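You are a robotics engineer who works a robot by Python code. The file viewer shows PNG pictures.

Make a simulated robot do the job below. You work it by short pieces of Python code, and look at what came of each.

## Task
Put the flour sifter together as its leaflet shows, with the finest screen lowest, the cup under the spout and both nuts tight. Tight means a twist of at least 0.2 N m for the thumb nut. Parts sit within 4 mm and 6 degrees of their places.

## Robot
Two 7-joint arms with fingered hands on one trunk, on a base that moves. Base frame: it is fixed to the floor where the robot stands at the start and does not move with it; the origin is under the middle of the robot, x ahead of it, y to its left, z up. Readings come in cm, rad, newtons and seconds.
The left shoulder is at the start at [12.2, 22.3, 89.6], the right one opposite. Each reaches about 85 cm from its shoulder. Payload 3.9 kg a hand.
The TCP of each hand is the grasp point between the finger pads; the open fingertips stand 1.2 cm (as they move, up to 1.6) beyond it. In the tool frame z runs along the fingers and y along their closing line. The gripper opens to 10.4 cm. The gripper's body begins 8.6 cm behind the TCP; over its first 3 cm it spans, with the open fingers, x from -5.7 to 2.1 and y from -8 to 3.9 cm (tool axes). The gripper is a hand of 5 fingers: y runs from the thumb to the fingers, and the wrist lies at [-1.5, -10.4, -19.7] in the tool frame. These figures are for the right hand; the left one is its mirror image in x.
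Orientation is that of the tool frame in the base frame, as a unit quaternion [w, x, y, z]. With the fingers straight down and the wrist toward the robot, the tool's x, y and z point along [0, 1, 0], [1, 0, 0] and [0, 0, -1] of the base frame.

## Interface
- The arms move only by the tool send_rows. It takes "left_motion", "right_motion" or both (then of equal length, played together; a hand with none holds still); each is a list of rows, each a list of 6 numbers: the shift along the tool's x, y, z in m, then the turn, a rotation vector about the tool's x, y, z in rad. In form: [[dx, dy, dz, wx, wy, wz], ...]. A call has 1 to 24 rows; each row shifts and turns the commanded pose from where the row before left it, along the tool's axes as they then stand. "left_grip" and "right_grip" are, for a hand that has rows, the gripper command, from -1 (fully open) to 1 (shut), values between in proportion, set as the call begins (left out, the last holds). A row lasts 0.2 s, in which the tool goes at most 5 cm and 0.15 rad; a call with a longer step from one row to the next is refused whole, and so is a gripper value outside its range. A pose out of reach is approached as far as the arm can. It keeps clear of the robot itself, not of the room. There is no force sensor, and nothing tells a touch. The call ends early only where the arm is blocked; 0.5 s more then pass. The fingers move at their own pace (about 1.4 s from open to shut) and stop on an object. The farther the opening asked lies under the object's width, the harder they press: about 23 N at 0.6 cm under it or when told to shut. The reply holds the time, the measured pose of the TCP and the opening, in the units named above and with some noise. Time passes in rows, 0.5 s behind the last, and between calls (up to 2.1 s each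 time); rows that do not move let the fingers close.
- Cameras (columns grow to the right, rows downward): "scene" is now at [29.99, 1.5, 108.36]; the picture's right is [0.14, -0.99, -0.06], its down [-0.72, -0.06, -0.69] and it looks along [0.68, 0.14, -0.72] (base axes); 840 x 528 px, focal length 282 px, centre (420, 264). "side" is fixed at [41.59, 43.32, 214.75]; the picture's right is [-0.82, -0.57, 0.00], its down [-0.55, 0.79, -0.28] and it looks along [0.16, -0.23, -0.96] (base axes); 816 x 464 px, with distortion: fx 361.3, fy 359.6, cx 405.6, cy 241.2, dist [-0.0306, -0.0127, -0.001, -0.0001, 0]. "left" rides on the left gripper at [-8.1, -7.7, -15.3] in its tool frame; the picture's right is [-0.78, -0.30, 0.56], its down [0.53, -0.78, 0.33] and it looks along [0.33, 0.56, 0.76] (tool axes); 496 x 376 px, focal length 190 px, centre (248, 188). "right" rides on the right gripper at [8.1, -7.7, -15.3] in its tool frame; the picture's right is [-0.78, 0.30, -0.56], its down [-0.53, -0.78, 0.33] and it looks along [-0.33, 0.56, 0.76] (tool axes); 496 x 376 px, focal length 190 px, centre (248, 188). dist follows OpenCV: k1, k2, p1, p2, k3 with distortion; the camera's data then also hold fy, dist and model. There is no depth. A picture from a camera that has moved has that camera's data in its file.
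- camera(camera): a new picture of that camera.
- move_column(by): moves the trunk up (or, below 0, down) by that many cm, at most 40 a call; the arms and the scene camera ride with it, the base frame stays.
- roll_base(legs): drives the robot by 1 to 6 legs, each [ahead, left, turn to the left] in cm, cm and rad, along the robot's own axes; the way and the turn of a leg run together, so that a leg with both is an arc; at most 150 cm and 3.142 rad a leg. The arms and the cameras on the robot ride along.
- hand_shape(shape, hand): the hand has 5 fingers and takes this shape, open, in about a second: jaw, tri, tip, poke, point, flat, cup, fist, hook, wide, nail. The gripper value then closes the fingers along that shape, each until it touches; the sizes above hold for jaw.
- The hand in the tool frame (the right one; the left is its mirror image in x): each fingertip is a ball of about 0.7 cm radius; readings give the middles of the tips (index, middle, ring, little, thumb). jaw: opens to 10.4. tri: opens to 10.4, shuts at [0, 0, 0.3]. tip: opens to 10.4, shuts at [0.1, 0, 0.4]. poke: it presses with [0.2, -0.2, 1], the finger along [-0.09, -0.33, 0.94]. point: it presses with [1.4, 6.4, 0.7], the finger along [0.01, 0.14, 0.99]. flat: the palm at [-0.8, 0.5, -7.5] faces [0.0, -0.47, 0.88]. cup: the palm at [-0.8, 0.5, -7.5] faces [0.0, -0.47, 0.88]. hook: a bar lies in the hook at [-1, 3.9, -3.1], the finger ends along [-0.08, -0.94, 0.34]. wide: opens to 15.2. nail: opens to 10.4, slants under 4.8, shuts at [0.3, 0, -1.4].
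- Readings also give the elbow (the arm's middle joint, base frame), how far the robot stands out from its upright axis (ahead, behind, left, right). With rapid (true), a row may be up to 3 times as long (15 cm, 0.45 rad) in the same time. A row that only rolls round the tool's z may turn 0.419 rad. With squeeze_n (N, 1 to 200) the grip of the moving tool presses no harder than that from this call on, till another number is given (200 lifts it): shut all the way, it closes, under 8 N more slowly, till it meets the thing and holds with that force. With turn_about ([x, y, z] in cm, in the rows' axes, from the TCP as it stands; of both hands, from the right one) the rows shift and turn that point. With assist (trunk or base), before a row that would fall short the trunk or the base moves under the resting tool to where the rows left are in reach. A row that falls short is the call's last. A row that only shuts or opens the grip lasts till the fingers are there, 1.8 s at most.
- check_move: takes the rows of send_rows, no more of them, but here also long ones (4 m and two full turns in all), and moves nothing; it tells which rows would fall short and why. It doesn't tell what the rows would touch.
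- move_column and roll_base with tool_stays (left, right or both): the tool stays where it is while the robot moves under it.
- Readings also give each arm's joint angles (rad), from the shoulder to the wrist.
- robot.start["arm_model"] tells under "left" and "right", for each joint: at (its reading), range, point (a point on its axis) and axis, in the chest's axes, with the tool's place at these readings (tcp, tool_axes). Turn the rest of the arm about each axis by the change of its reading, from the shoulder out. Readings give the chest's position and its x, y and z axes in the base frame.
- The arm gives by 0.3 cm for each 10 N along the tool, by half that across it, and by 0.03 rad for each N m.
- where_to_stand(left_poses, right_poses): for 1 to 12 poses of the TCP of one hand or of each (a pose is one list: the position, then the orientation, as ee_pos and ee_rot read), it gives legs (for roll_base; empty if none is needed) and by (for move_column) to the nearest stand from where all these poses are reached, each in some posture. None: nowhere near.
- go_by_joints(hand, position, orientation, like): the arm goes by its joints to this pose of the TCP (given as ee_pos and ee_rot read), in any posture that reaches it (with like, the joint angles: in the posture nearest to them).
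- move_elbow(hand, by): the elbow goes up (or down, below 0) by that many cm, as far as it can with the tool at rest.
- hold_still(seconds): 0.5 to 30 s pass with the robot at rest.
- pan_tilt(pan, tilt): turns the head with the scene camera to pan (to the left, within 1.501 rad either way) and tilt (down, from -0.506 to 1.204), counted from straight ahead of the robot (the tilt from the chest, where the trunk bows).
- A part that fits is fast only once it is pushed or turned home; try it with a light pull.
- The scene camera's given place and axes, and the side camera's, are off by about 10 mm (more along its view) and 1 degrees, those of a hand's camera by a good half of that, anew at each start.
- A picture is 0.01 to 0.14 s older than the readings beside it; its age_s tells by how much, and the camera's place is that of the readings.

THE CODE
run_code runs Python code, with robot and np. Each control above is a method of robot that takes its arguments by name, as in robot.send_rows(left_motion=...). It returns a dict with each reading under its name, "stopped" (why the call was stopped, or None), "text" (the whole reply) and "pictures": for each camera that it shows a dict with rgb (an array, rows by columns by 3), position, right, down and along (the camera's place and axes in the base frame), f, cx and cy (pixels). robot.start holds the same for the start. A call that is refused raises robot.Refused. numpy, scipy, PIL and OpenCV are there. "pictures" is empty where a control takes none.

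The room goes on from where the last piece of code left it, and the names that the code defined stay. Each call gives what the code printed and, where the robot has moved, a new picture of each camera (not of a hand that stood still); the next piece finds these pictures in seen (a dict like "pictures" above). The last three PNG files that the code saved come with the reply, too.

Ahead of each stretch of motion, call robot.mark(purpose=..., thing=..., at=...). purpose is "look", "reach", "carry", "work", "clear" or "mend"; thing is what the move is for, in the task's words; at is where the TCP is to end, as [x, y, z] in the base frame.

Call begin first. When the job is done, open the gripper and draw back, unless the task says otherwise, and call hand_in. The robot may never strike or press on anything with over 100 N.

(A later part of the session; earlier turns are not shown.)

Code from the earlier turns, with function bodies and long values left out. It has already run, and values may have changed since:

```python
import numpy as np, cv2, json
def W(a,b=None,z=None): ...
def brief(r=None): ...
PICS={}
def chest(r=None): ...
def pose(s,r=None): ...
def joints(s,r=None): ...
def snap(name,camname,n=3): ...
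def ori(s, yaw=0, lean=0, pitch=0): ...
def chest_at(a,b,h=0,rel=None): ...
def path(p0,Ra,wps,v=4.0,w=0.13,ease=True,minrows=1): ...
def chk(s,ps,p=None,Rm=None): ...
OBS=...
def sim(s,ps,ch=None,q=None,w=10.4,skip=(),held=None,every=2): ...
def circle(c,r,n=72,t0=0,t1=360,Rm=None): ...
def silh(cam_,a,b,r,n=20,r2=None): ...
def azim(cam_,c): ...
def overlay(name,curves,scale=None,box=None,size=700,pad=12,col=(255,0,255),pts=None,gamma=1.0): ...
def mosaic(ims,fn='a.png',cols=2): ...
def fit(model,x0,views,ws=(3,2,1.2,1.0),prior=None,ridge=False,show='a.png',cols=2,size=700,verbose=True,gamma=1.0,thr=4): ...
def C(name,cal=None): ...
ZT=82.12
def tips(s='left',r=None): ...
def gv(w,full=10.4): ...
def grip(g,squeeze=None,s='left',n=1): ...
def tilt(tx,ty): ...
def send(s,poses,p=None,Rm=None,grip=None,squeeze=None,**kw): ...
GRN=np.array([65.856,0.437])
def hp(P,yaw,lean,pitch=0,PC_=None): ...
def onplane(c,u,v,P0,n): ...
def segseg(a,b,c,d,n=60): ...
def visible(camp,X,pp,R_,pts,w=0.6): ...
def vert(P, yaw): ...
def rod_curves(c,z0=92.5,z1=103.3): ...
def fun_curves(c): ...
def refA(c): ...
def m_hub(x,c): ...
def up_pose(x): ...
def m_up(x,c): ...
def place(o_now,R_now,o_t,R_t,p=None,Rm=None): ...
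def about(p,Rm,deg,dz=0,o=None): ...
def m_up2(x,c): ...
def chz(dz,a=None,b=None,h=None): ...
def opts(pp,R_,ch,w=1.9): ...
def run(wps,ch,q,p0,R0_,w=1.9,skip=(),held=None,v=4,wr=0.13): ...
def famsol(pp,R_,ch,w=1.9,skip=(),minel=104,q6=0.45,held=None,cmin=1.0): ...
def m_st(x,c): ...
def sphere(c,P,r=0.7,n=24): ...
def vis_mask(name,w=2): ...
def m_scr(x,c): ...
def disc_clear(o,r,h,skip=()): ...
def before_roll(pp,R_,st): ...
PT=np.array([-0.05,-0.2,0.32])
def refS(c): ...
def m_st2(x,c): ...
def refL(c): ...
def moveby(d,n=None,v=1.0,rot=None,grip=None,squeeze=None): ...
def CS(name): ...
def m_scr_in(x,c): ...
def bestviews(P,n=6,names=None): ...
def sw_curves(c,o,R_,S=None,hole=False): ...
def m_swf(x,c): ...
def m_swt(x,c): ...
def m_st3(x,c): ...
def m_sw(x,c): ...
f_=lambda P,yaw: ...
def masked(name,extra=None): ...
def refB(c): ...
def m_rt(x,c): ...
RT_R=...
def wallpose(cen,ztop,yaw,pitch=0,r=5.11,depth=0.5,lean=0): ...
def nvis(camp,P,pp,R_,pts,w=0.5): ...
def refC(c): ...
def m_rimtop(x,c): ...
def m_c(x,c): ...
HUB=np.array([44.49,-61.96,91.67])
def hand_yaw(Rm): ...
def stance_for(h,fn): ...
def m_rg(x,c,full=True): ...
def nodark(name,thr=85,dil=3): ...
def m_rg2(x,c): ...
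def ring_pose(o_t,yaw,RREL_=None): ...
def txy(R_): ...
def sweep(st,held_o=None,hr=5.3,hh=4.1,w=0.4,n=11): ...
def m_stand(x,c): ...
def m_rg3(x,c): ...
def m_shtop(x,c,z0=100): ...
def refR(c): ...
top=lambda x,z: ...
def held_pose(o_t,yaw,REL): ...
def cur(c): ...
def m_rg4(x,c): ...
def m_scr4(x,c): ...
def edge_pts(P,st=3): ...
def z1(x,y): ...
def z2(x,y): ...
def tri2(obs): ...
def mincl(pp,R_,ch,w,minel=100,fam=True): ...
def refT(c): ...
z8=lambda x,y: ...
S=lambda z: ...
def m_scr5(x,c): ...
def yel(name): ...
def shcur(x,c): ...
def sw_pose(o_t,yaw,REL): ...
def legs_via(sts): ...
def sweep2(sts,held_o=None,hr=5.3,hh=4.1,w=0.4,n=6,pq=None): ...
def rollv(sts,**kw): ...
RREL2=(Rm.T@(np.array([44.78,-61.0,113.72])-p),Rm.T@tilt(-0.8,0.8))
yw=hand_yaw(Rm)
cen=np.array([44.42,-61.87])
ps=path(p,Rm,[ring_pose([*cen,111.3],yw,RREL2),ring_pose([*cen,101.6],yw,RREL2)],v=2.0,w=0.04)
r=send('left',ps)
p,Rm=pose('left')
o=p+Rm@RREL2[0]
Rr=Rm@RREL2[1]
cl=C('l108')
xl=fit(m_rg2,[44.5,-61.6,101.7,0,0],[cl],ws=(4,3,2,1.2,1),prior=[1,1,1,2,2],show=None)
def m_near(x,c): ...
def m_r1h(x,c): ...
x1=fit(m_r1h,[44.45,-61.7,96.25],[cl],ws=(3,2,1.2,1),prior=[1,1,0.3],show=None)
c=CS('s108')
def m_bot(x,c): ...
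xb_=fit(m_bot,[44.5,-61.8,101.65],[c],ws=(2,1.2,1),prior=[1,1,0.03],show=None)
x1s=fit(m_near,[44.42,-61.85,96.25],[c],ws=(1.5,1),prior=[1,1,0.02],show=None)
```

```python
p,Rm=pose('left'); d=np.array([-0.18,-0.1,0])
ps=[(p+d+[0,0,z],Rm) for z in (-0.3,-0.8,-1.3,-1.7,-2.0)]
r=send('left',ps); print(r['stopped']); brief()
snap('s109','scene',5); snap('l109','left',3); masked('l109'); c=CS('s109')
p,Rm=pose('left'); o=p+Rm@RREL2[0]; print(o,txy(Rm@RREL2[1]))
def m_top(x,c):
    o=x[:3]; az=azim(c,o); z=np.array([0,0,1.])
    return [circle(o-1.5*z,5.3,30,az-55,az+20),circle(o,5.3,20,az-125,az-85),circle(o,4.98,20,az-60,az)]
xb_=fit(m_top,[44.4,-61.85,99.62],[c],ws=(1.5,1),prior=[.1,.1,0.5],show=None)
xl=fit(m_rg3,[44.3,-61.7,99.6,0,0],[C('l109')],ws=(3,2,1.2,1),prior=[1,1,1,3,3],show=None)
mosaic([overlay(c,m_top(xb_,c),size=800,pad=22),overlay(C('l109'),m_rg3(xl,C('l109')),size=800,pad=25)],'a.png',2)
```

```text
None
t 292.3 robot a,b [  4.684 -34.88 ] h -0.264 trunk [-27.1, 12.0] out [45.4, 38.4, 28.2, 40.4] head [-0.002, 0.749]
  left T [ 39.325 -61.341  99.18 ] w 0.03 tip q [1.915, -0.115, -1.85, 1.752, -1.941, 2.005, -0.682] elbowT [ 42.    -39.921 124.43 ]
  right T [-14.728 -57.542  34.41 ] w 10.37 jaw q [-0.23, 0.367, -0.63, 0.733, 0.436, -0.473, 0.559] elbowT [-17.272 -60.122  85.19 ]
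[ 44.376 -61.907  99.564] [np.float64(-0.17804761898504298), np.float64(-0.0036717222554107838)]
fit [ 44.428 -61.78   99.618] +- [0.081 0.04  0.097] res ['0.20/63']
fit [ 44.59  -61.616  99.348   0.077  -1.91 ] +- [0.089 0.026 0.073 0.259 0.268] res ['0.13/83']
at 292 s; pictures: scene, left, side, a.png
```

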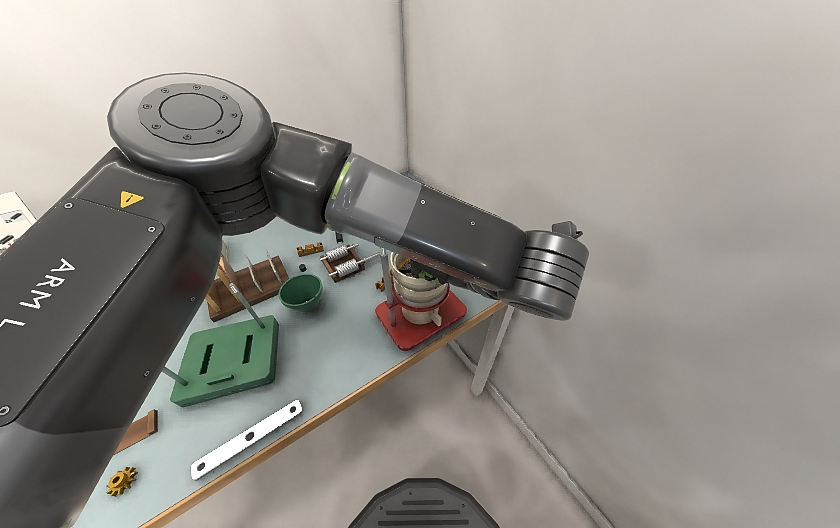

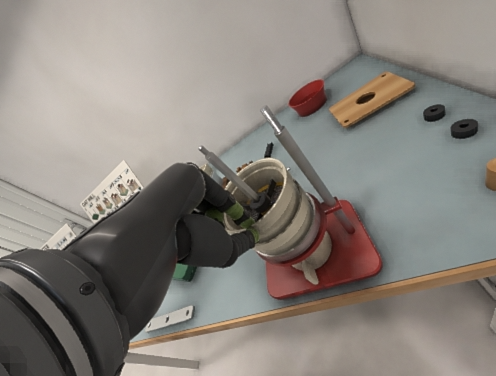

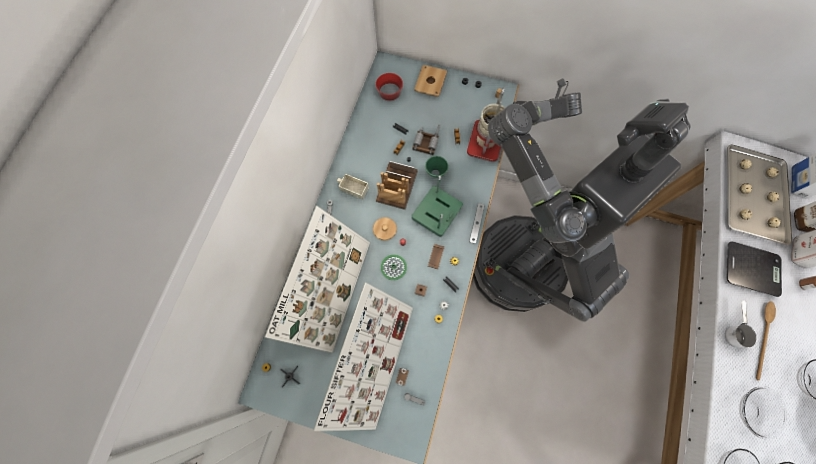

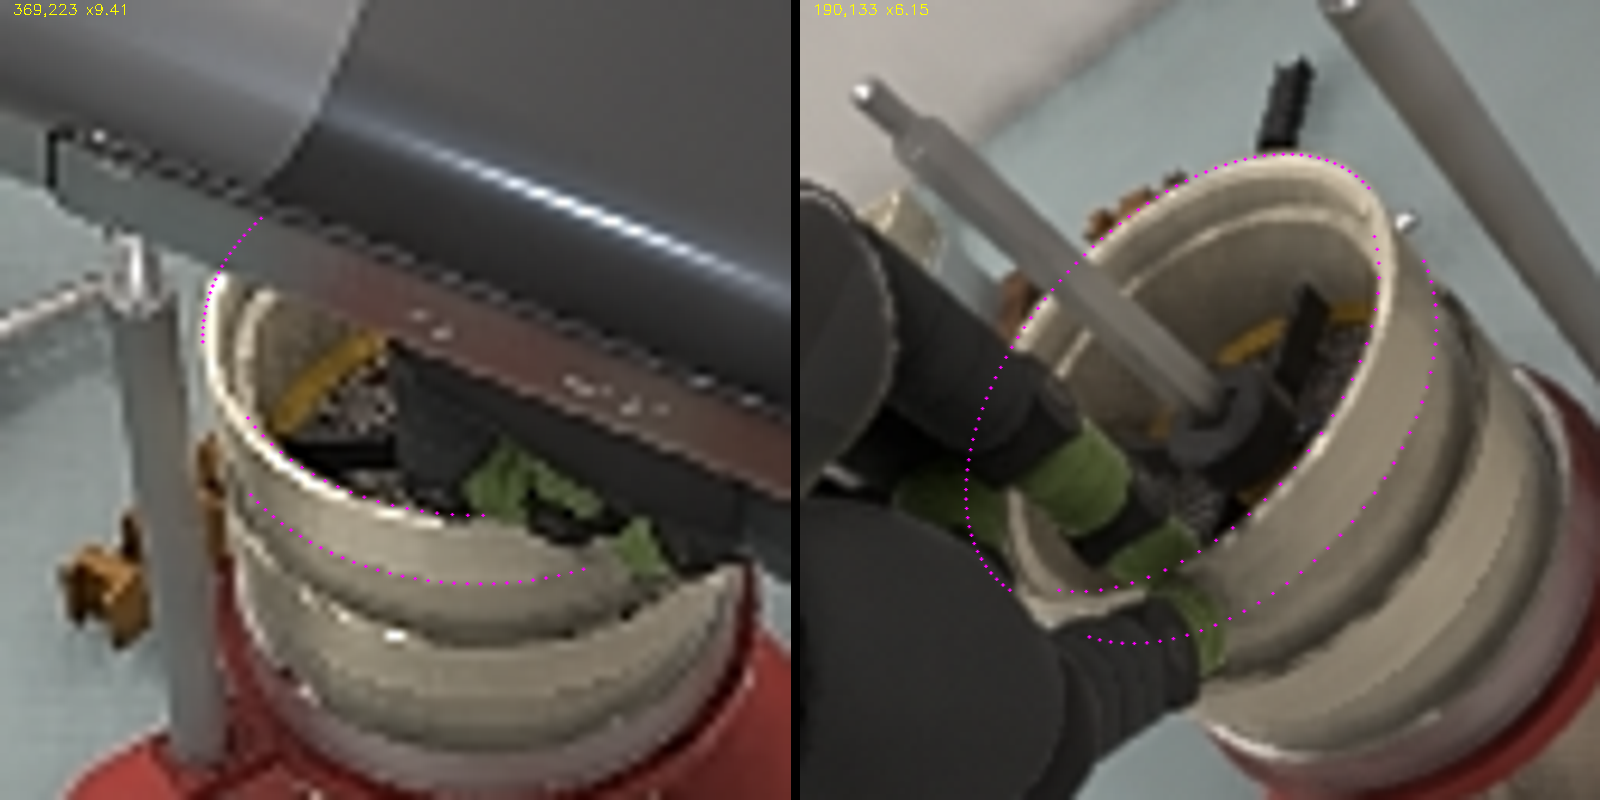

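```python
robot.mark(purpose='clear',thing='ring',at=W(38,-61.5,110).tolist())
p,Rm=pose('left'); r=send('left',[(p+[0,0,-0.03],Rm)],grip=gv(2.0)); print(r['left_width'])
OBS['ring1']=(np.vstack([circle(np.r_[44.4,-61.85,z],5.1,40) for z in (94.5,96.1,98,99.45)]),0.2)
OBS['knob']=(np.array([[65.34,-9.55,83],[65.34,-9.55,83.6]]),1.2)
x=fit(m_scr,[*GRN[:2],ZT,0,0],[CS('s103'),CS('s93'),CS('s107')],ws=(2,1.2,1),prior=[1,1,.01,.01,.01],show=None); GRN=x[:2]
for yaw in (-90,-70,-50,-30,0,30,60,80):
    pp,R_=hp([GRN[0],GRN[1],83.32],yaw,25,0,PT); res=[]
    for h in (-0.72,-0.45,-0.2,0.05,0.3):
        for b in (-39,-30,-20,-10,0):
            s=mincl(pp,R_,chest_at(17.3,b,h),3.2,minel=104)
            if s: res.append((round(s[0]-0.01*abs(b+39)-0.3*abs(h+0.6),2),s[1:],b,h))
    res.sort(reverse=True); print(yaw,res[:2])
```

```text
2.11
fit [65.917  0.48  82.124 -0.001 -0.   ] +- [0.011 0.009 0.01  0.01  0.01 ] res ['9.00/0', '0.10/154', '0.10/154']
-90 [(0.07, (0.52, [-0.55, 1.87, -0.97, 1.06, 0.28, 1.49, 0.9], [59.0, -4.0, 121.0], '-1.4 fore-leafAs'), -39, -0.72), (-1.07, (0.63, [-0.29, 1.93, -0.94, 1.37, 0.1, 1.24, 1.12], [58.0, 5.0, 125.0], '-2.4 fore-leafAs'), -30, -0.72)]
-70 [(-4.28, (0.6, [1.11, 1.89, -1.97, 1.14, -0.25, 1.35, 1.45], [49.0, 5.0, 119.0], '-5.7 fore-leafAs'), -39, -0.72), (-4.34, (0.62, [0.04, 1.95, -1.04, 1.7, 0.13, 0.82, 1.45], [55.0, 18.0, 126.0], '-5.6 fore-leafAs'), -20, -0.72)]
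-50 [(-4.21, (0.68, [-0.42, 1.89, -0.69, 1.26, 0.27, 1.09, 1.46], [48.0, 6.0, 123.0], '-5.7 fore-leafA'), -39, -0.45), (-4.37, (0.63, [0.64, 1.93, -1.86, 1.28, 0.27, 1.14, 1.36], [50.0, 3.0, 123.0], '-5.8 fore-leafA'), -39, -0.72)]
-30 [(-2.19, (0.47, [0.56, 1.51, -0.98, 2.05, -1.84, 0.42, -2.5], [46.0, 37.0, 113.0], '-3.3 wrist-leafAs'), -10, -0.45), (-2.28, (0.66, [1.16, 0.89, -1.44, 1.85, -2.06, 0.68, -2.27], [49.0, 41.0, 106.0], '-3.3 wrist-leafAs'), 0, -0.2)]
0 [(2.27, (0.59, [1.53, 1.59, -1.97, 1.91, -1.85, 0.35, -2.35], [32.0, 23.0, 115.0], '1.0 wrist-leafAs'), -30, -0.2), (2.24, (0.46, [1.66, 2.03, -2.1, 2.01, -1.78, 0.38, -2.52], [31.0, 22.0, 114.0], '1.0 wrist-leafAs'), -30, -0.45)]
30 [(4.1, (0.53, [0.54, 1.25, -0.75, 1.82, -2.33, 0.75, -1.84], [24.0, 14.0, 106.0], '2.8 palmL-leafAs'), -39, 0.05), (4.03, (0.63, [1.36, 0.95, -1.66, 1.61, -2.23, 0.61, -1.77], [25.0, 13.0, 110.0], '2.8 palmL-leafAs'), -39, 0.3)]
60 [(3.94, (0.48, [1.65, 0.34, -2.09, 1.9, -2.37, 1.53, -0.22], [50.0, 23.0, 115.0], '4.5 palmL-leafAs'), -10, 0.05), (3.89, (0.48, [1.61, 0.09, -2.02, 1.7, -2.38, 1.44, -0.39], [44.0, 23.0, 114.0], '4.5 palmL-leafAs'), -10, 0.3)]
80 [(4.12, (0.49, [1.64, 0.46, -2.07, 1.74, -2.37, 1.41, -0.37], [38.0, 13.0, 115.0], '4.7 palmL-table'), -30, 0.3), (4.08, (0.45, [1.67, 0.65, -2.1, 1.69, -2.41, 1.24, -0.51], [34.0, 9.0, 116.0], '4.7 palmL-table'), -39, 0.3)]
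at 294 s; pictures: scene, left, side
```

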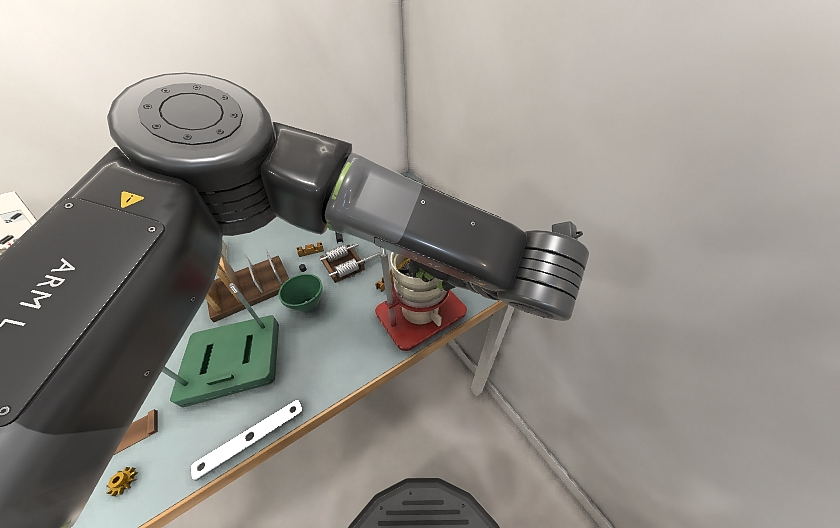

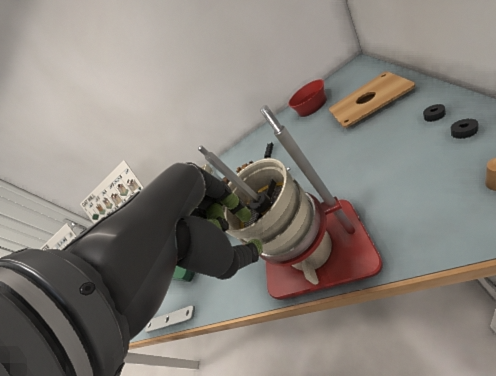

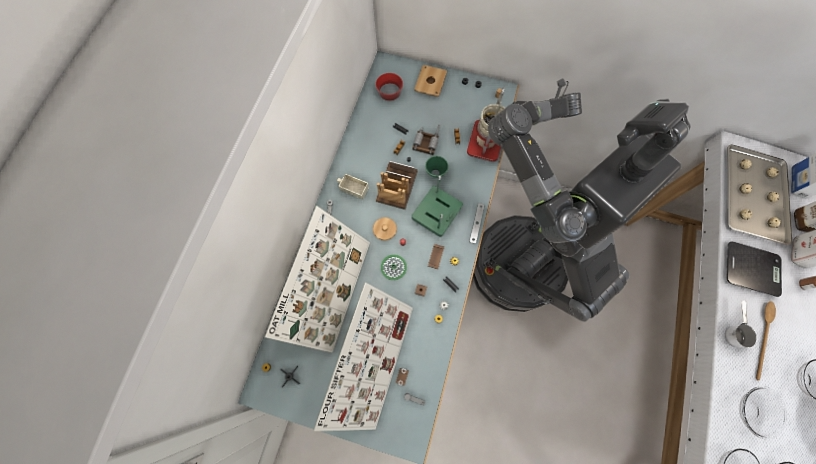

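```python
p,Rm=pose('left'); q0=joints('left')
for st,yw in [((16,-36,0.3),50),((16,-36,0.3),62),((16,-36,0.1),55),((16,-36,0.1),65),((16,-30,0.1),60),((16,-36,-0.1),60)]:
    pG,RG=hp([GRN[0],GRN[1],83.32],yw,25,0,PT); ch=chest_at(*st); hz=22
    pre=before_roll(pG+[0,0,hz],RG,st)
    wps=[(p+[-0.1,0,2.5],Rm),(p+[-1.0,0,9.5],Rm),(np.array([45,-59,111.5]),ori('left',6,8,12)),pre]
    q1,_,s1=run(wps,chest(),q0,p,Rm,w=2.4,skip=('ring1',))
    q2,_,s2=run([(pG,RG)],ch,q1,pG+[0,0,hz],RG,w=3.2)
    print(st,yw,pre[0].round(0),round(hand_yaw(pre[1])),'\n  ',s1,'\n  ',s2)
```

```text
(16, -36, 0.3) 50 [ 65. -50. 106.] -1 
   n11 err0.000 mg0.00(j6) q6 1.18..2.01 dq0.16 cl 2.3 index-shaft qend [ 1.92  0.86 -1.74  1.79 -2.03  1.18 -1.37] el [ 50. -10. 122.] 
   n7 err0.000 mg0.33(j5) q6 0.91..1.16 dq0.09 cl 3.7 palmL-leafAs qend [ 1.52  0.8  -1.89  1.7  -2.53  0.91 -1.04] el [ 28.  14. 112.]
(16, -36, 0.3) 62 [ 65. -50. 106.] 11 
   n11 err0.000 mg0.00(j6) q6 1.34..2.01 dq0.16 cl 2.3 index-shaft qend [ 1.95  0.79 -1.78  1.8  -2.08  1.34 -1.13] el [ 51. -12. 123.] 
   n7 err0.000 mg0.33(j5) q6 1.09..1.31 dq0.08 cl 4.7 palmL-table qend [ 1.55  0.73 -1.95  1.71 -2.53  1.09 -0.81] el [ 30.  13. 113.]
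(16, -36, 0.1) 55 [ 67. -38. 106.] 16 
   n13 err0.000 mg0.00(j6) q6 1.34..2.01 dq0.16 cl 2.3 index-shaft qend [ 2.01  1.13 -1.81  1.97 -2.09  1.34 -1.23] el [ 47.  -2. 121.] 
   n7 err0.000 mg0.25(j5) q6 1.03..1.30 dq0.09 cl 4.1 palmL-leafAs qend [ 1.58  1.05 -2.    1.89 -2.61  1.03 -0.83] el [ 31.  16. 114.]
(16, -36, 0.1) 65 [ 67. -38. 106.] 26 
   n13 err0.000 mg0.00(j6) q6 1.47..2.01 dq0.15 cl 2.3 index-shaft qend [ 2.03  1.06 -1.84  1.97 -2.11  1.47 -1.03] el [ 48.  -4. 122.] 
   n7 err0.000 mg0.29(j5) q6 1.18..1.44 dq0.08 cl 4.7 palmL-table qend [ 1.6   0.98 -2.04  1.89 -2.58  1.18 -0.65] el [ 33.  14. 114.]
(16, -30, 0.1) 60 [ 63. -43. 106.] 21 
   n12 err0.000 mg0.00(j6) q6 1.49..2.01 dq0.16 cl 2.3 index-shaft qend [ 2.02  0.96 -1.82  2.02 -2.09  1.49 -0.97] el [ 49.  -7. 123.] 
   n7 err0.000 mg0.27(j5) q6 1.24..1.46 dq0.09 cl 4.5 palmL-leafAs qend [ 1.59  0.88 -2.03  1.93 -2.59  1.24 -0.62] el [ 36.  18. 114.]
(16, -36, -0.1) 60 [ 66. -26. 106.] 32 
   n16 err0.000 mg0.00(j6) q6 1.52..2.01 dq0.16 cl 2.3 index-shaft qend [ 2.14  1.41 -1.88  2.13 -2.13  1.52 -1.16] el [ 42.   5. 119.] 
   n7 err0.000 mg0.20(j5) q6 1.13..1.48 dq0.10 cl 4.5 palmL-leafAs qend [ 1.7   1.31 -2.17  2.04 -2.67  1.13 -0.67] el [ 34.  16. 115.]
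at 294 s; pictures: none, as the robot has not moved
```

```python
STG=(16,-36,0.3); YG=56
pG,RG=hp([GRN[0],GRN[1],83.32],YG,25,0,PT); pre=before_roll(pG+[0,0,22],RG,STG)
p,Rm=pose('left')
wps=[(p+[-0.1,0,2.5],Rm),(p+[-1.0,0,9.5],Rm),(np.array([45,-59,111.5]),ori('left',6,8,12)),pre]
ps=path(p,Rm,wps,v=3.6); sim('left',ps,w=2.4,every=1,skip=('ring1',)); print(chk('left',ps))
```

```text
0 [ 39. -61. 101.] [ 1.95 -0.11 -1.83  1.74 -1.91  2.01 -0.72]  el [ 41. -40. 126.] 2.3 index-shaft
1 [ 39. -61. 105.] [ 2.05 -0.11 -1.79  1.73 -1.83  2.   -0.76]  el [ 41. -39. 129.] 2.7 index-shaft
2 [ 38. -61. 108.] [ 2.14 -0.11 -1.76  1.71 -1.77  2.01 -0.8 ]  el [ 40. -38. 131.] 3.4 index-shaft
3 [ 40. -61. 110.] [ 2.16 -0.   -1.73  1.75 -1.78  1.96 -0.84]  el [ 41. -35. 132.] 3.1 index-shaft
4 [ 44. -59. 111.] [ 2.15  0.16 -1.72  1.8  -1.82  1.87 -0.91]  el [ 44. -31. 132.] 3.3 thumb-shaft
5 [ 47. -58. 111.] [ 2.14  0.28 -1.72  1.83 -1.86  1.8  -0.96]  el [ 46. -27. 131.] 3.9 thumb-shaft
6 [ 51. -57. 111.] [ 2.12  0.39 -1.73  1.86 -1.91  1.72 -1.  ]  el [ 48. -24. 130.] 5.0 thumb-rodL
7 [ 54. -55. 111.] [ 2.1   0.5  -1.74  1.86 -1.95  1.64 -1.06]  el [ 49. -21. 129.] 7.0 thumb-rodL
8 [ 57. -54. 110.] [ 2.06  0.6  -1.74  1.86 -1.99  1.54 -1.11]  el [ 50. -18. 127.] 9.7 thumb-rodL
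9 [ 60. -53. 109.] [ 2.02  0.7  -1.75  1.85 -2.02  1.44 -1.16]  el [ 50. -15. 125.] 12.5 thumb-rodL
10 [ 63. -51. 107.] [ 1.97  0.79 -1.76  1.82 -2.05  1.32 -1.22]  el [ 50. -12. 124.] 14.6 wrist-rodL
11 [ 65. -50. 106.] [ 1.94  0.82 -1.77  1.8  -2.06  1.26 -1.25]  el [ 50. -11. 123.] 15.7 wrist-rodL
every row is in reach
at 294 s; pictures: scene, side
```

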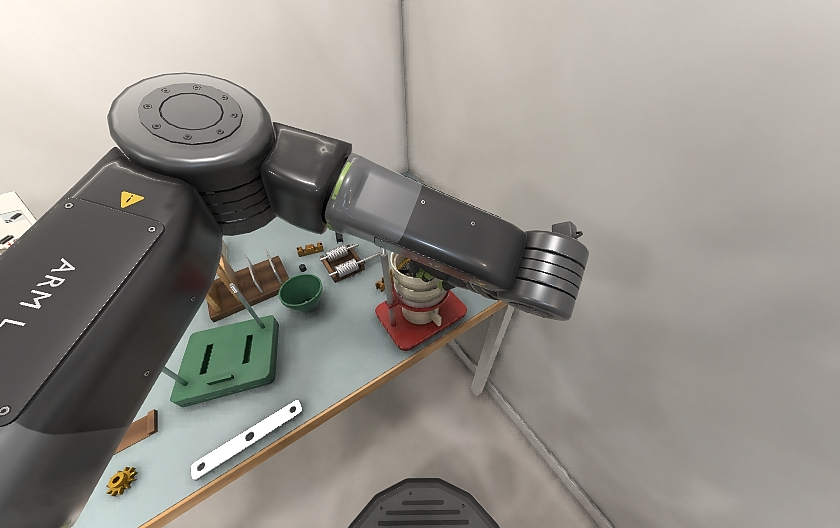

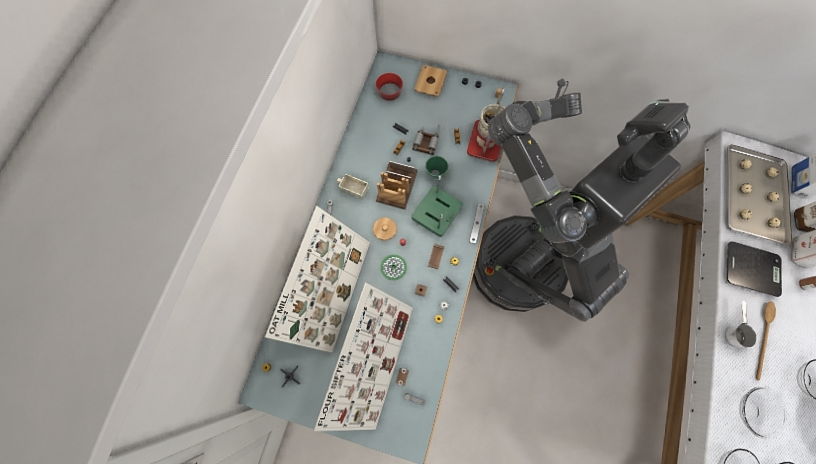

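```python
r=send('left',ps[:3]); print(r['stopped'])
robot.mark(purpose='reach',thing='green screen',at=W(*pG).tolist())
r=send('left',ps[3:],grip=gv(3.2)); print(r['stopped']); brief()
snap('s110','scene',5)
xr2=fit(m_rg3,[44.42,-61.82,99.62,0,0],[CS('s110')],ws=(1.5,1,0.8),prior=[1,1,0.3,2,2],show='a.png',size=700)
sweep2([STG],w=3.2,n=8)
```

```text
None
None
t 297.2 robot a,b [  4.684 -34.88 ] h -0.264 trunk [-27.1, 12.0] out [61.8, 38.4, 52.1, 40.4] head [-0.002, 0.749]
  left T [ 64.747 -50.266 105.33 ] w 3.19 tip q [2.037, 0.808, -1.89, 1.806, -2.021, 1.208, -1.204] elbowT [ 50.26  -11.527 124.47 ]
  right T [-14.674 -57.508  34.45 ] w 10.37 jaw q [-0.234, 0.37, -0.63, 0.744, 0.435, -0.478, 0.56] elbowT [-17.354 -59.894  85.2  ]
fit [ 44.407 -61.769  99.665  -0.24   -0.351] +- [0.049 0.034 0.058 0.189 0.189] res ['0.10/133']
(6,-36,-0.46) leg 64 tcp [ 68. -43. 105.] 12.9 ring-grodR
(8,-36,-0.33) leg 63 tcp [ 70. -36. 105.] 10.8 index-rack
(9,-37,-0.21) leg 62 tcp [ 71. -29. 105.] 9.2 thumb-rack
(11,-37,-0.08) leg 61 tcp [ 71. -21. 105.] 9.5 thumb-rack
(13,-37,0.05) leg 60 tcp [ 70. -14. 105.] 13.0 thumb-rack
(14,-36,0.17) leg 59 tcp [ 69.  -6. 105.] 11.9 palmL-leafAs
(16,-36,0.30) leg 59 tcp [ 66.   1. 105.] 8.1 little-leafAs
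at 297 s; pictures: scene, left, side, a.png
```

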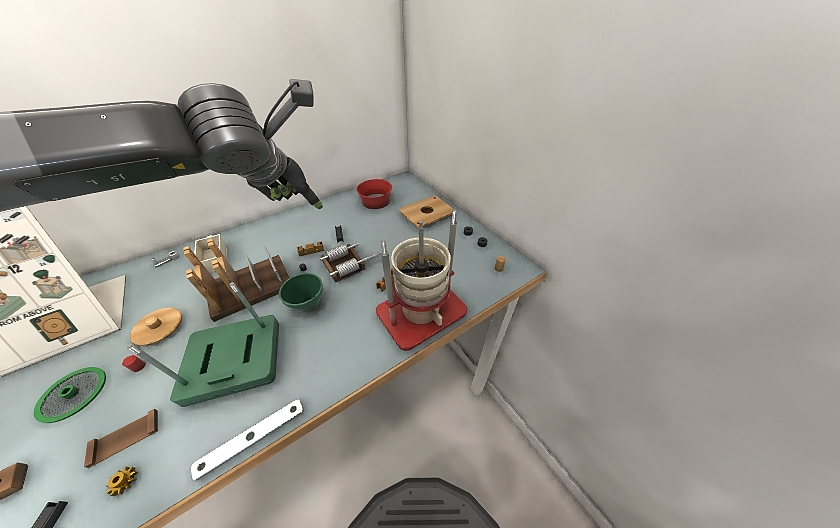

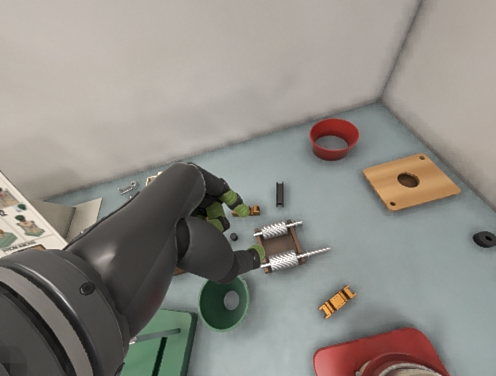

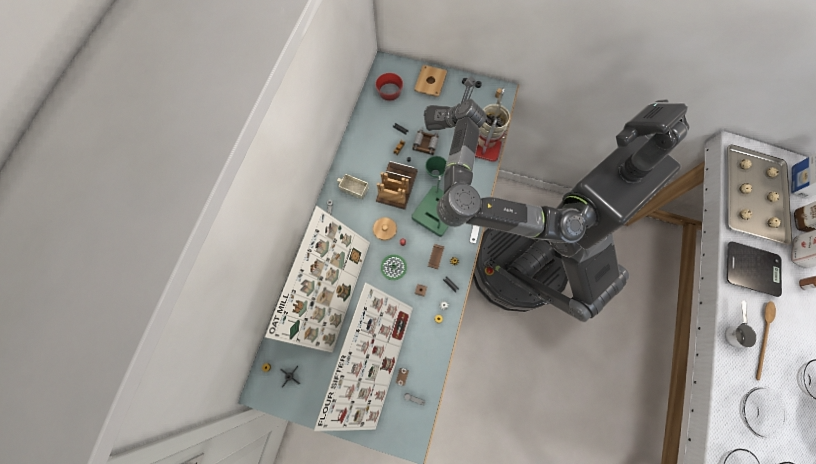

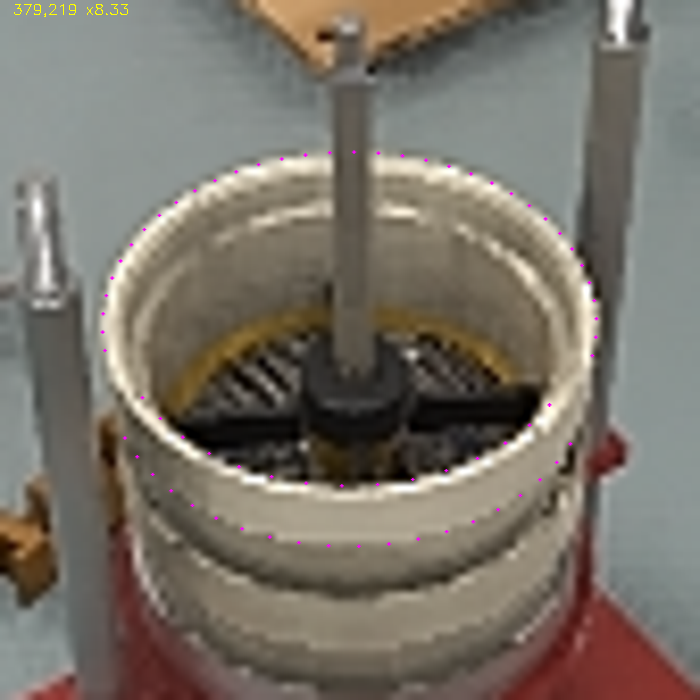

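```python
snap('l110','left',3); masked('l110')
r=rollv([STG]); print(r['stopped']); brief()
snap('s111','scene',5); snap('l111','left',3); masked('l111')
x=fit(m_scr,[*GRN[:2],ZT,0,0],[CS('s111')],ws=(2,1.2,1),prior=[1,1,.01,.01,.01],show=None); GRN=x[:2]
pG,RG=hp([GRN[0],GRN[1],83.32],YG,25,0,PT)
p,Rm=pose('left'); ps=path(p,Rm,[(pG+[0,0,2.8],RG)],v=3.8); sim('left',ps+[(pG,RG)],w=3.2)
r=send('left',ps); print(r['stopped']); brief()
snap('l112','left',4); masked('l112')
xy=fit(m_scr,[*GRN[:2],ZT,0,0],[C('l112')],ws=(4,2,1.2,1),prior=[1,1,1,.5,.5],show='b.png',size=700)
t=tips(); print((t[0]+t[4])/2)
```

```text
None
t 300.0 robot a,b [ 16.132 -35.946] h 0.621 trunk [-27.0, 12.1] out [61.8, 38.4, 52.1, 40.4] head [-0.002, 0.749]
  left T [ 65.708   0.704 105.38 ] w 3.19 tip q [2.037, 0.808, -1.89, 1.805, -2.021, 1.208, -1.204] elbowT [ 26.572  13.959 124.4  ]
  right T [ 21.372 -65.573  34.46 ] w 10.37 jaw q [-0.234, 0.37, -0.63, 0.744, 0.435, -0.478, 0.56] elbowT [ 21.486 -69.194  85.2  ]
fit [65.896  0.461 82.12  -0.    -0.   ] +- [0.014 0.014 0.01  0.01  0.01 ] res ['0.11/154']
0 [ 66.   1. 103.] [ 2.    0.8  -1.91  1.81 -2.06  1.18 -1.17]  el [ 27.  14. 124.] 7.7 palmM-leafAs
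2 [66.  1. 96.] [ 1.87  0.8  -1.97  1.82 -2.24  1.09 -1.05]  el [ 28.  14. 120.] 5.5 palmL-leafAs
4 [66.  1. 88.] [ 1.72  0.76 -2.02  1.77 -2.42  1.01 -0.93]  el [ 29.  14. 117.] 4.2 palmL-leafAs
6 [66.  1. 84.] [ 1.62  0.74 -2.04  1.71 -2.52  0.96 -0.86]  el [ 30.  13. 114.] 4.2 palmL-leafAs
None
t 301.8 robot a,b [ 16.12  -35.952] h 0.621 trunk [-27.0, 12.1] out [62.1, 38.5, 51.4, 40.5] head [-0.002, 0.749]
  left T [65.987  0.622 86.39 ] w 3.19 tip q [1.676, 0.766, -2.005, 1.758, -2.456, 1.0, -0.922] elbowT [ 29.355  13.772 115.55 ]
  right T [ 21.36  -65.579  34.46 ] w 10.37 jaw q [-0.239, 0.374, -0.627, 0.757, 0.429, -0.483, 0.567] elbowT [ 21.701 -69.276  84.98 ]
fit [65.942  0.565 82.119 -0.064  0.381] +- [0.012 0.009 0.051 0.42  0.392] res ['0.21/82']
[66.074  0.484 86.101]
at 302 s; pictures: scene, right, left, side, b.png
```

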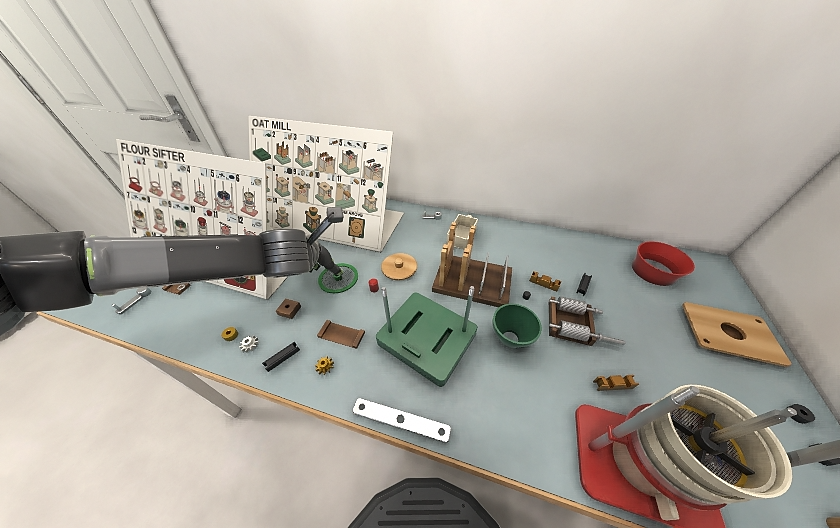

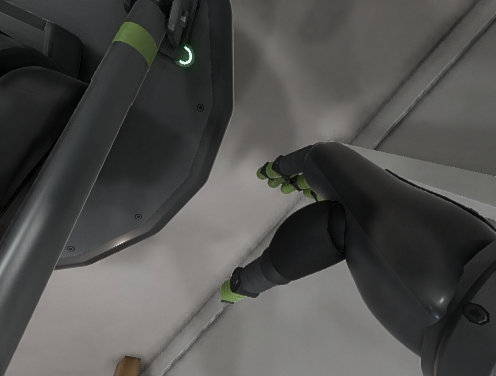

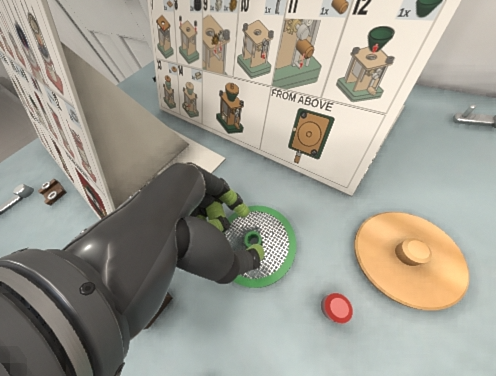

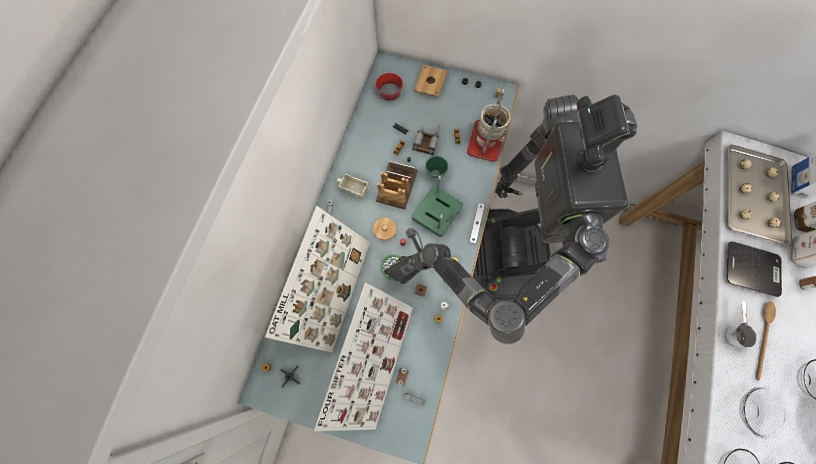

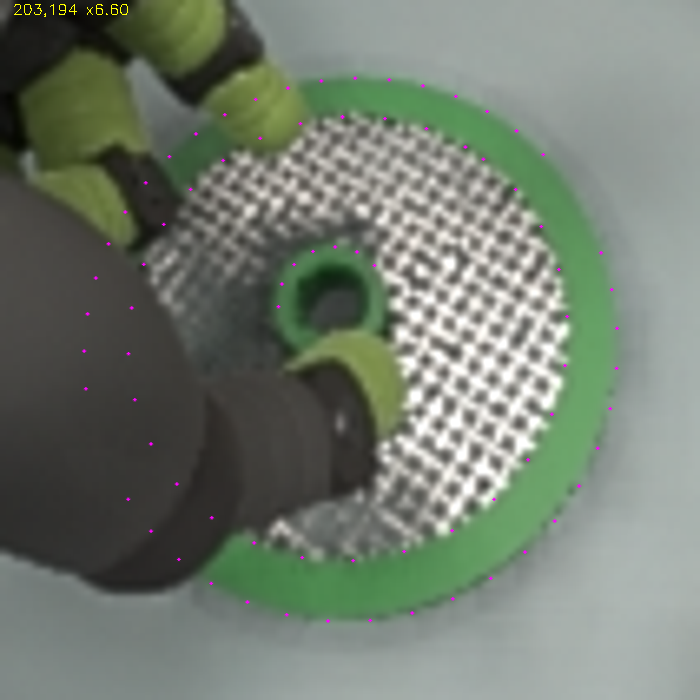

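```python
p,Rm=pose('left'); d=np.array([-0.06,0.2,0])
r=send('left',[(p+d+[0,0,z],Rm) for z in (-1.2,-2.2,-2.76)]); print(r['stopped']); t=tips(); print((t[0]+t[4])/2)
r=grip(1,squeeze=10); t=tips(); print((t[0]+t[4])/2)
robot.mark(purpose='carry',thing='green screen',at=W(HUB[0],HUB[1],100.1).tolist())
p,Rm=pose('left')
r=send('left',[(p,Rm),(p,Rm),(p+[0,0,0.6],Rm),(p+[0,0,1.8],Rm),(p+[0,0,3.2],Rm)]); print(r['stopped']); brief()
snap('l113','left',4); masked('l113'); snap('s113','scene',4); t=tips(); tc=(t[0]+t[4])/2; print(tc)
xy=fit(m_scr,[*(tc-[0,0,1.22]),0,0],[C('l113')],ws=(4,2,1.2,1),prior=[1,1,1,5,5],show='b.png',size=700)
xs=fit(m_scr,xy,[CS('s113')],ws=(2,1.2,1),prior=[1,1,.1,5,5],show=None)
```

```text
None
[65.906  0.897 83.452]
width 1.87 [[-0.07, 1.49, 0.42], [0.95, -0.44, -4.68], [2.48, -0.77, -5.51], [3.58, -0.73, -6.19], [0.03, -1.9, 0.37]]
[65.822  0.731 83.39 ]
None
t 305.0 robot a,b [ 16.12  -35.952] h 0.621 trunk [-27.0, 12.1] out [61.3, 38.6, 51.7, 40.6] head [-0.002, 0.749]
  left T [65.778  0.944 86.8  ] w 1.5 tip q [1.696, 0.778, -2.018, 1.77, -2.443, 0.995, -0.927] elbowT [ 28.997  13.996 116.13 ]
  right T [ 21.36  -65.579  34.46 ] w 10.37 jaw q [-0.243, 0.377, -0.625, 0.77, 0.424, -0.489, 0.572] elbowT [ 21.784 -69.725  85.28 ]
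[65.716  0.495 86.482]
fit [65.829  0.526 85.215  2.832 -1.601] +- [0.012 0.008 0.046 0.632 0.56 ] res ['0.20/85']
fit [65.906  0.549 85.195  3.038 -1.393] +- [0.068 0.06  0.084 0.377 0.298] res ['0.16/140']
at 305 s; pictures: scene, left, side, b.png
```

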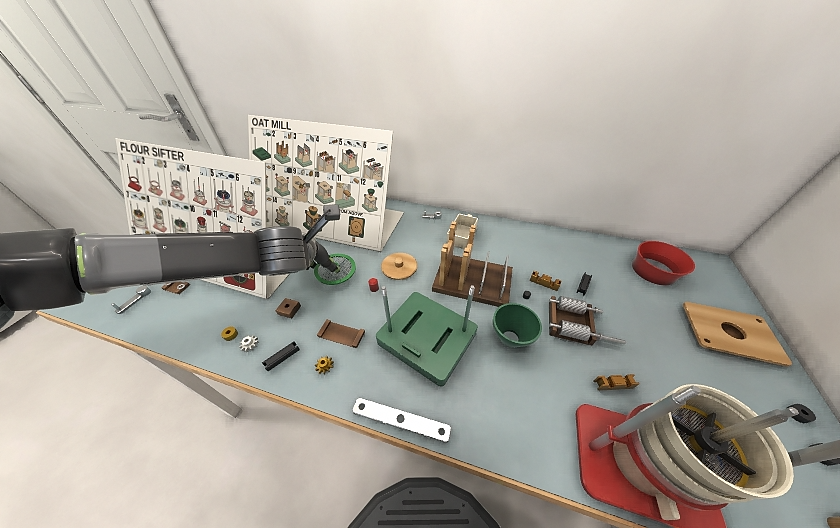

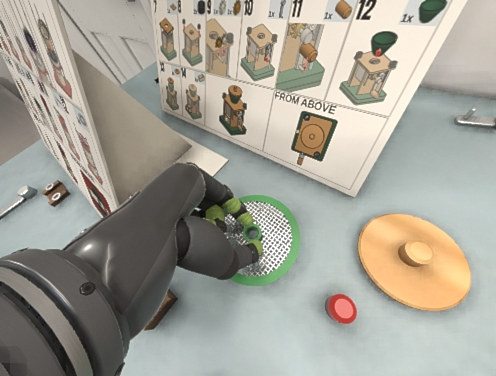

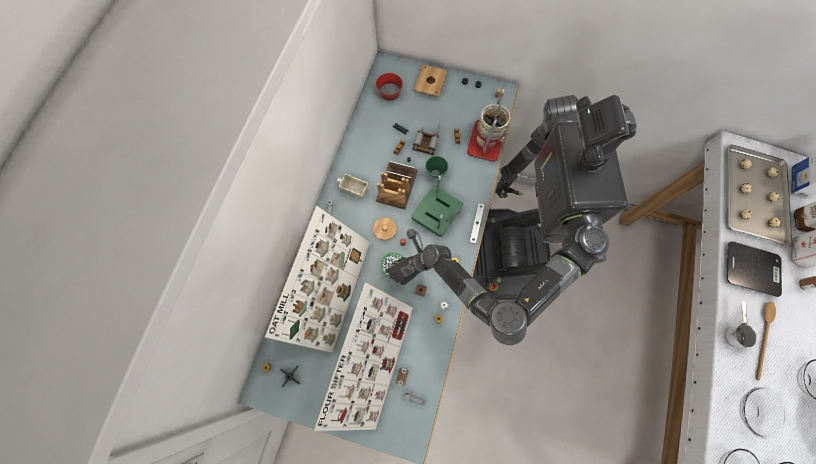

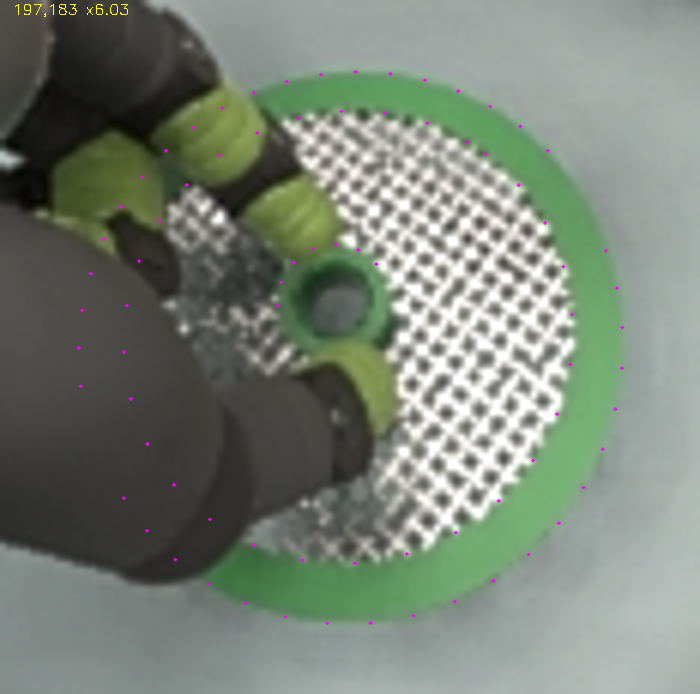

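```python
p,Rm=pose('left'); GREL=(Rm.T@(np.array([65.86,0.53,85.2])-p),Rm.T@tilt(3.0,-1.45))
ST2=(17.2,-39.4,-0.66)
up=held_pose([65,-3,103.5],50,GREL)
ps=path(p,Rm,[(p+[0,0,5],Rm),up],v=3.4); q1=sim('left',ps,w=2.0)
sweep2([ST2],GREL[0]+up[1].T@[0,0,0.4],4.85,0.4,w=2,n=8,pq=(*up,q1))
ch2=chest_at(*ST2); c0=chest(); D=ch2[1]@c0[1].T; p1=ch2[0]+D@(up[0]-c0[0]); R1=D@up[1]; print(p1,hand_yaw(R1))
SHT=np.array([44.47,-61.85,107.3])
wps=[held_pose([62,-62,108.5],-42,GREL),held_pose([51,-62,110],-74,GREL),held_pose([SHT[0],SHT[1],108.35],-87,GREL)]
ps2=path(p1,R1,wps,v=4,w=0.12); print(len(ps2)); q2=sim('left',ps2,ch=ch2,q=q1,w=2.0)
print([ '%.1f %s'%disc_clear(pp+R_@GREL[0],4.85,0.4) for pp,R_ in ps2])
ps3=path(*ps2[-1],[held_pose([SHT[0],SHT[1],98.5],-87,GREL)],v=3); sim('left',ps3,ch=ch2,q=q2,w=2.0,every=2,skip=('shaft',))
```

```text
0 [66.  1. 89.] [ 1.73  0.78 -2.01  1.78 -2.4   1.01 -0.95]  el [ 29.  14. 117.] 4.0 palmL-leafAs
2 [66.  1. 95.] [ 1.86  0.81 -1.97  1.81 -2.23  1.05 -1.08]  el [ 27.  14. 120.] 4.9 palmL-leafAs
4 [ 65.  -1. 101.] [ 1.97  0.82 -1.92  1.82 -2.05  1.1  -1.21]  el [ 27.  14. 122.] 7.6 palmL-leafAs
6 [ 65.  -3. 105.] [ 2.05  0.8  -1.88  1.82 -1.93  1.15 -1.28]  el [ 26.  14. 124.] 10.2 palmL-leafAs
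(16,-36,0.16) leg 59 tcp [ 69. -10. 105.] 14.1 palmL-leafAs  held 12.6 rack
(17,-37,0.03) leg 58 tcp [ 73. -18. 105.] 10.6 thumb-rack  held 8.7 rack
(17,-37,-0.11) leg 57 tcp [ 75. -26. 105.] 9.0 index-rack  held 8.5 rack
(17,-38,-0.25) leg 57 tcp [ 76. -35. 105.] 10.0 index-rack  held 8.6 rack
(17,-38,-0.39) leg 56 tcp [ 76. -43. 105.] 13.2 little-rack  held 12.6 rack
(17,-39,-0.52) leg 56 tcp [ 75. -52. 105.] 15.6 upper-grodL  held 16.1 rack2
(17,-39,-0.66) leg 55 tcp [ 73. -60. 105.] 15.0 upper-grodL  held 17.2 rollers
[ 72.641 -60.262 105.078] -5.003948332559034
13
0 [ 72. -61. 106.] [ 2.05  0.81 -1.87  1.83 -1.9   1.12 -1.35]  el [ 64. -19. 124.] 15.1 upper-grodL
2 [ 68. -61. 108.] [ 2.08  0.83 -1.82  1.85 -1.76  1.05 -1.59]  el [ 64. -18. 125.] 15.2 upper-grodL
4 [ 64. -62. 110.] [ 2.08  0.83 -1.76  1.86 -1.61  1.01 -1.85]  el [ 63. -18. 125.] 15.3 upper-grodL
6 [ 60. -62. 111.] [ 2.06  0.82 -1.7   1.87 -1.45  0.98 -2.09]  el [ 64. -19. 125.] 13.4 thumb-ring1
8 [ 56. -62. 111.] [ 2.03  0.79 -1.64  1.88 -1.31  0.99 -2.31]  el [ 64. -20. 125.] 9.7 thumb-shaft
10 [ 50. -62. 111.] [ 2.    0.73 -1.58  1.91 -1.19  1.   -2.48]  el [ 64. -22. 124.] 5.2 thumb-shaft
12 [ 45. -62. 110.] [ 1.96  0.67 -1.56  1.97 -1.17  0.96 -2.54]  el [ 64. -24. 124.] 1.4 thumb-shaft
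['17.4 ring1', '16.1 ring1', '14.9 ring1', '13.7 ring1', '12.5 ring1', '11.5 ring1', '10.0 shaft', '7.9 shaft', '5.8 shaft', '3.7 shaft', '2.2 shaft', '1.2 shaft', '0.6 shaft']
0 [ 45. -62. 109.] [ 1.94  0.68 -1.57  1.99 -1.19  0.94 -2.54]  el [ 64. -24. 123.] 4.1 index-rodR
2 [ 45. -62. 104.] [ 1.87  0.69 -1.64  2.03 -1.3   0.85 -2.53]  el [ 65. -24. 121.] 2.7 index-rodR
4 [ 45. -62. 100.] [ 1.81  0.69 -1.7   2.05 -1.39  0.79 -2.52]  el [ 65. -24. 120.] 1.8 little-ring1
at 305 s; pictures: none, as the robot has not moved
```

```python
r=send('left',ps); print(r['stopped'])
r=rollv([ST2]); print(r['stopped']); brief()
snap('s114','scene',5)
xr2=fit(m_rg3,[44.42,-61.8,99.65,0,0],[CS('s114')],ws=(1.5,1,0.8),prior=[1,1,0.1,1,1],show=None)
xsh=fit(lambda x,c:m_shtop(x,c,100),[44.45,-61.85,0,0,-27],[CS('s114'),CS('s111'),CS('s110')],ws=(3,2,1.2,1),prior=[.2,.2,2,2,10],show='c.png',cols=3,size=450); print(top(xsh,107.3))
SHT=top(xsh,107.3); wps[-1]=held_pose([SHT[0],SHT[1],108.35],-87,GREL)
p,Rm=pose('left'); ps2=path(p,Rm,wps,v=4,w=0.12); r=send('left',ps2); print(r['stopped']); brief()
snap('s115','scene',5); snap('l115','left',4); masked('l115')
p,Rm=pose('left'); o=p+Rm@GREL[0]; print(o,txy(Rm@GREL[1])); t=tips(); tc=(t[0]+t[4])/2; print(tc)
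xs=fit(m_scr,[*o,0,0],[CS('s115')],ws=(3,2,1.2,1),prior=[1,1,0.1,3,3],show='a.png',size=700)
xl=fit(m_scr,[*o,0,0],[C('l115')],ws=(3,2,1.2,1),prior=[1,1,1,3,3],show='b.png',size=700)
```

```text
None
None
t 309.7 robot a,b [ 17.587 -39.654] h -0.332 trunk [-27.1, 12.1] out [59.8, 38.4, 52.1, 40.3] head [-0.002, 0.749]
  left T [ 73.113 -59.971 105.03 ] w 1.61 tip q [2.033, 0.812, -1.874, 1.836, -1.95, 1.148, -1.272] elbowT [ 64.559 -18.947 124.35 ]
  right T [ -3.695 -60.747  34.46 ] w 10.37 jaw q [-0.232, 0.368, -0.628, 0.74, 0.436, -0.476, 0.559] elbowT [ -6.337 -63.083  85.3  ]
fit [ 44.391 -61.69   99.719  -0.801  -0.064] +- [0.02  0.018 0.04  0.215 0.222] res ['0.12/131']
fit [ 44.418 -61.862  -0.265  -0.198 -27.945] +- [0.05  0.065 0.314 0.238 0.464] res ['0.29/120', '0.14/110', '0.21/117']
[ 44.364 -61.789 107.3  ]
None
t 313.1 robot a,b [ 17.59  -39.645] h -0.332 trunk [-27.1, 12.1] out [44.0, 38.4, 47.4, 40.2] head [-0.002, 0.749]
  left T [ 44.635 -62.105 109.8  ] w 1.35 tip q [1.932, 0.674, -1.538, 1.993, -1.19, 0.963, -2.522] elbowT [ 64.955 -23.937 123.51 ]
  right T [ -3.683 -60.772  34.44 ] w 10.37 jaw q [-0.227, 0.363, -0.632, 0.726, 0.442, -0.469, 0.552] elbowT [ -6.113 -63.231  85.33 ]
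[ 44.291 -61.731 108.225] [np.float64(0.14207156168708426), np.float64(0.32563531121630446)]
[ 44.377 -61.815 109.531]
fit [ 44.366 -61.956 108.149   3.775  -0.274] +- [0.033 0.027 0.047 0.196 0.201] res ['0.25/146']
fit [ 44.285 -61.599 108.515   4.807  -1.749] +- [0.012 0.016 0.082 0.511 0.498] res ['0.22/83']
at 313 s; pictures: scene, right, left, side, c.png, a.png, b.png
```

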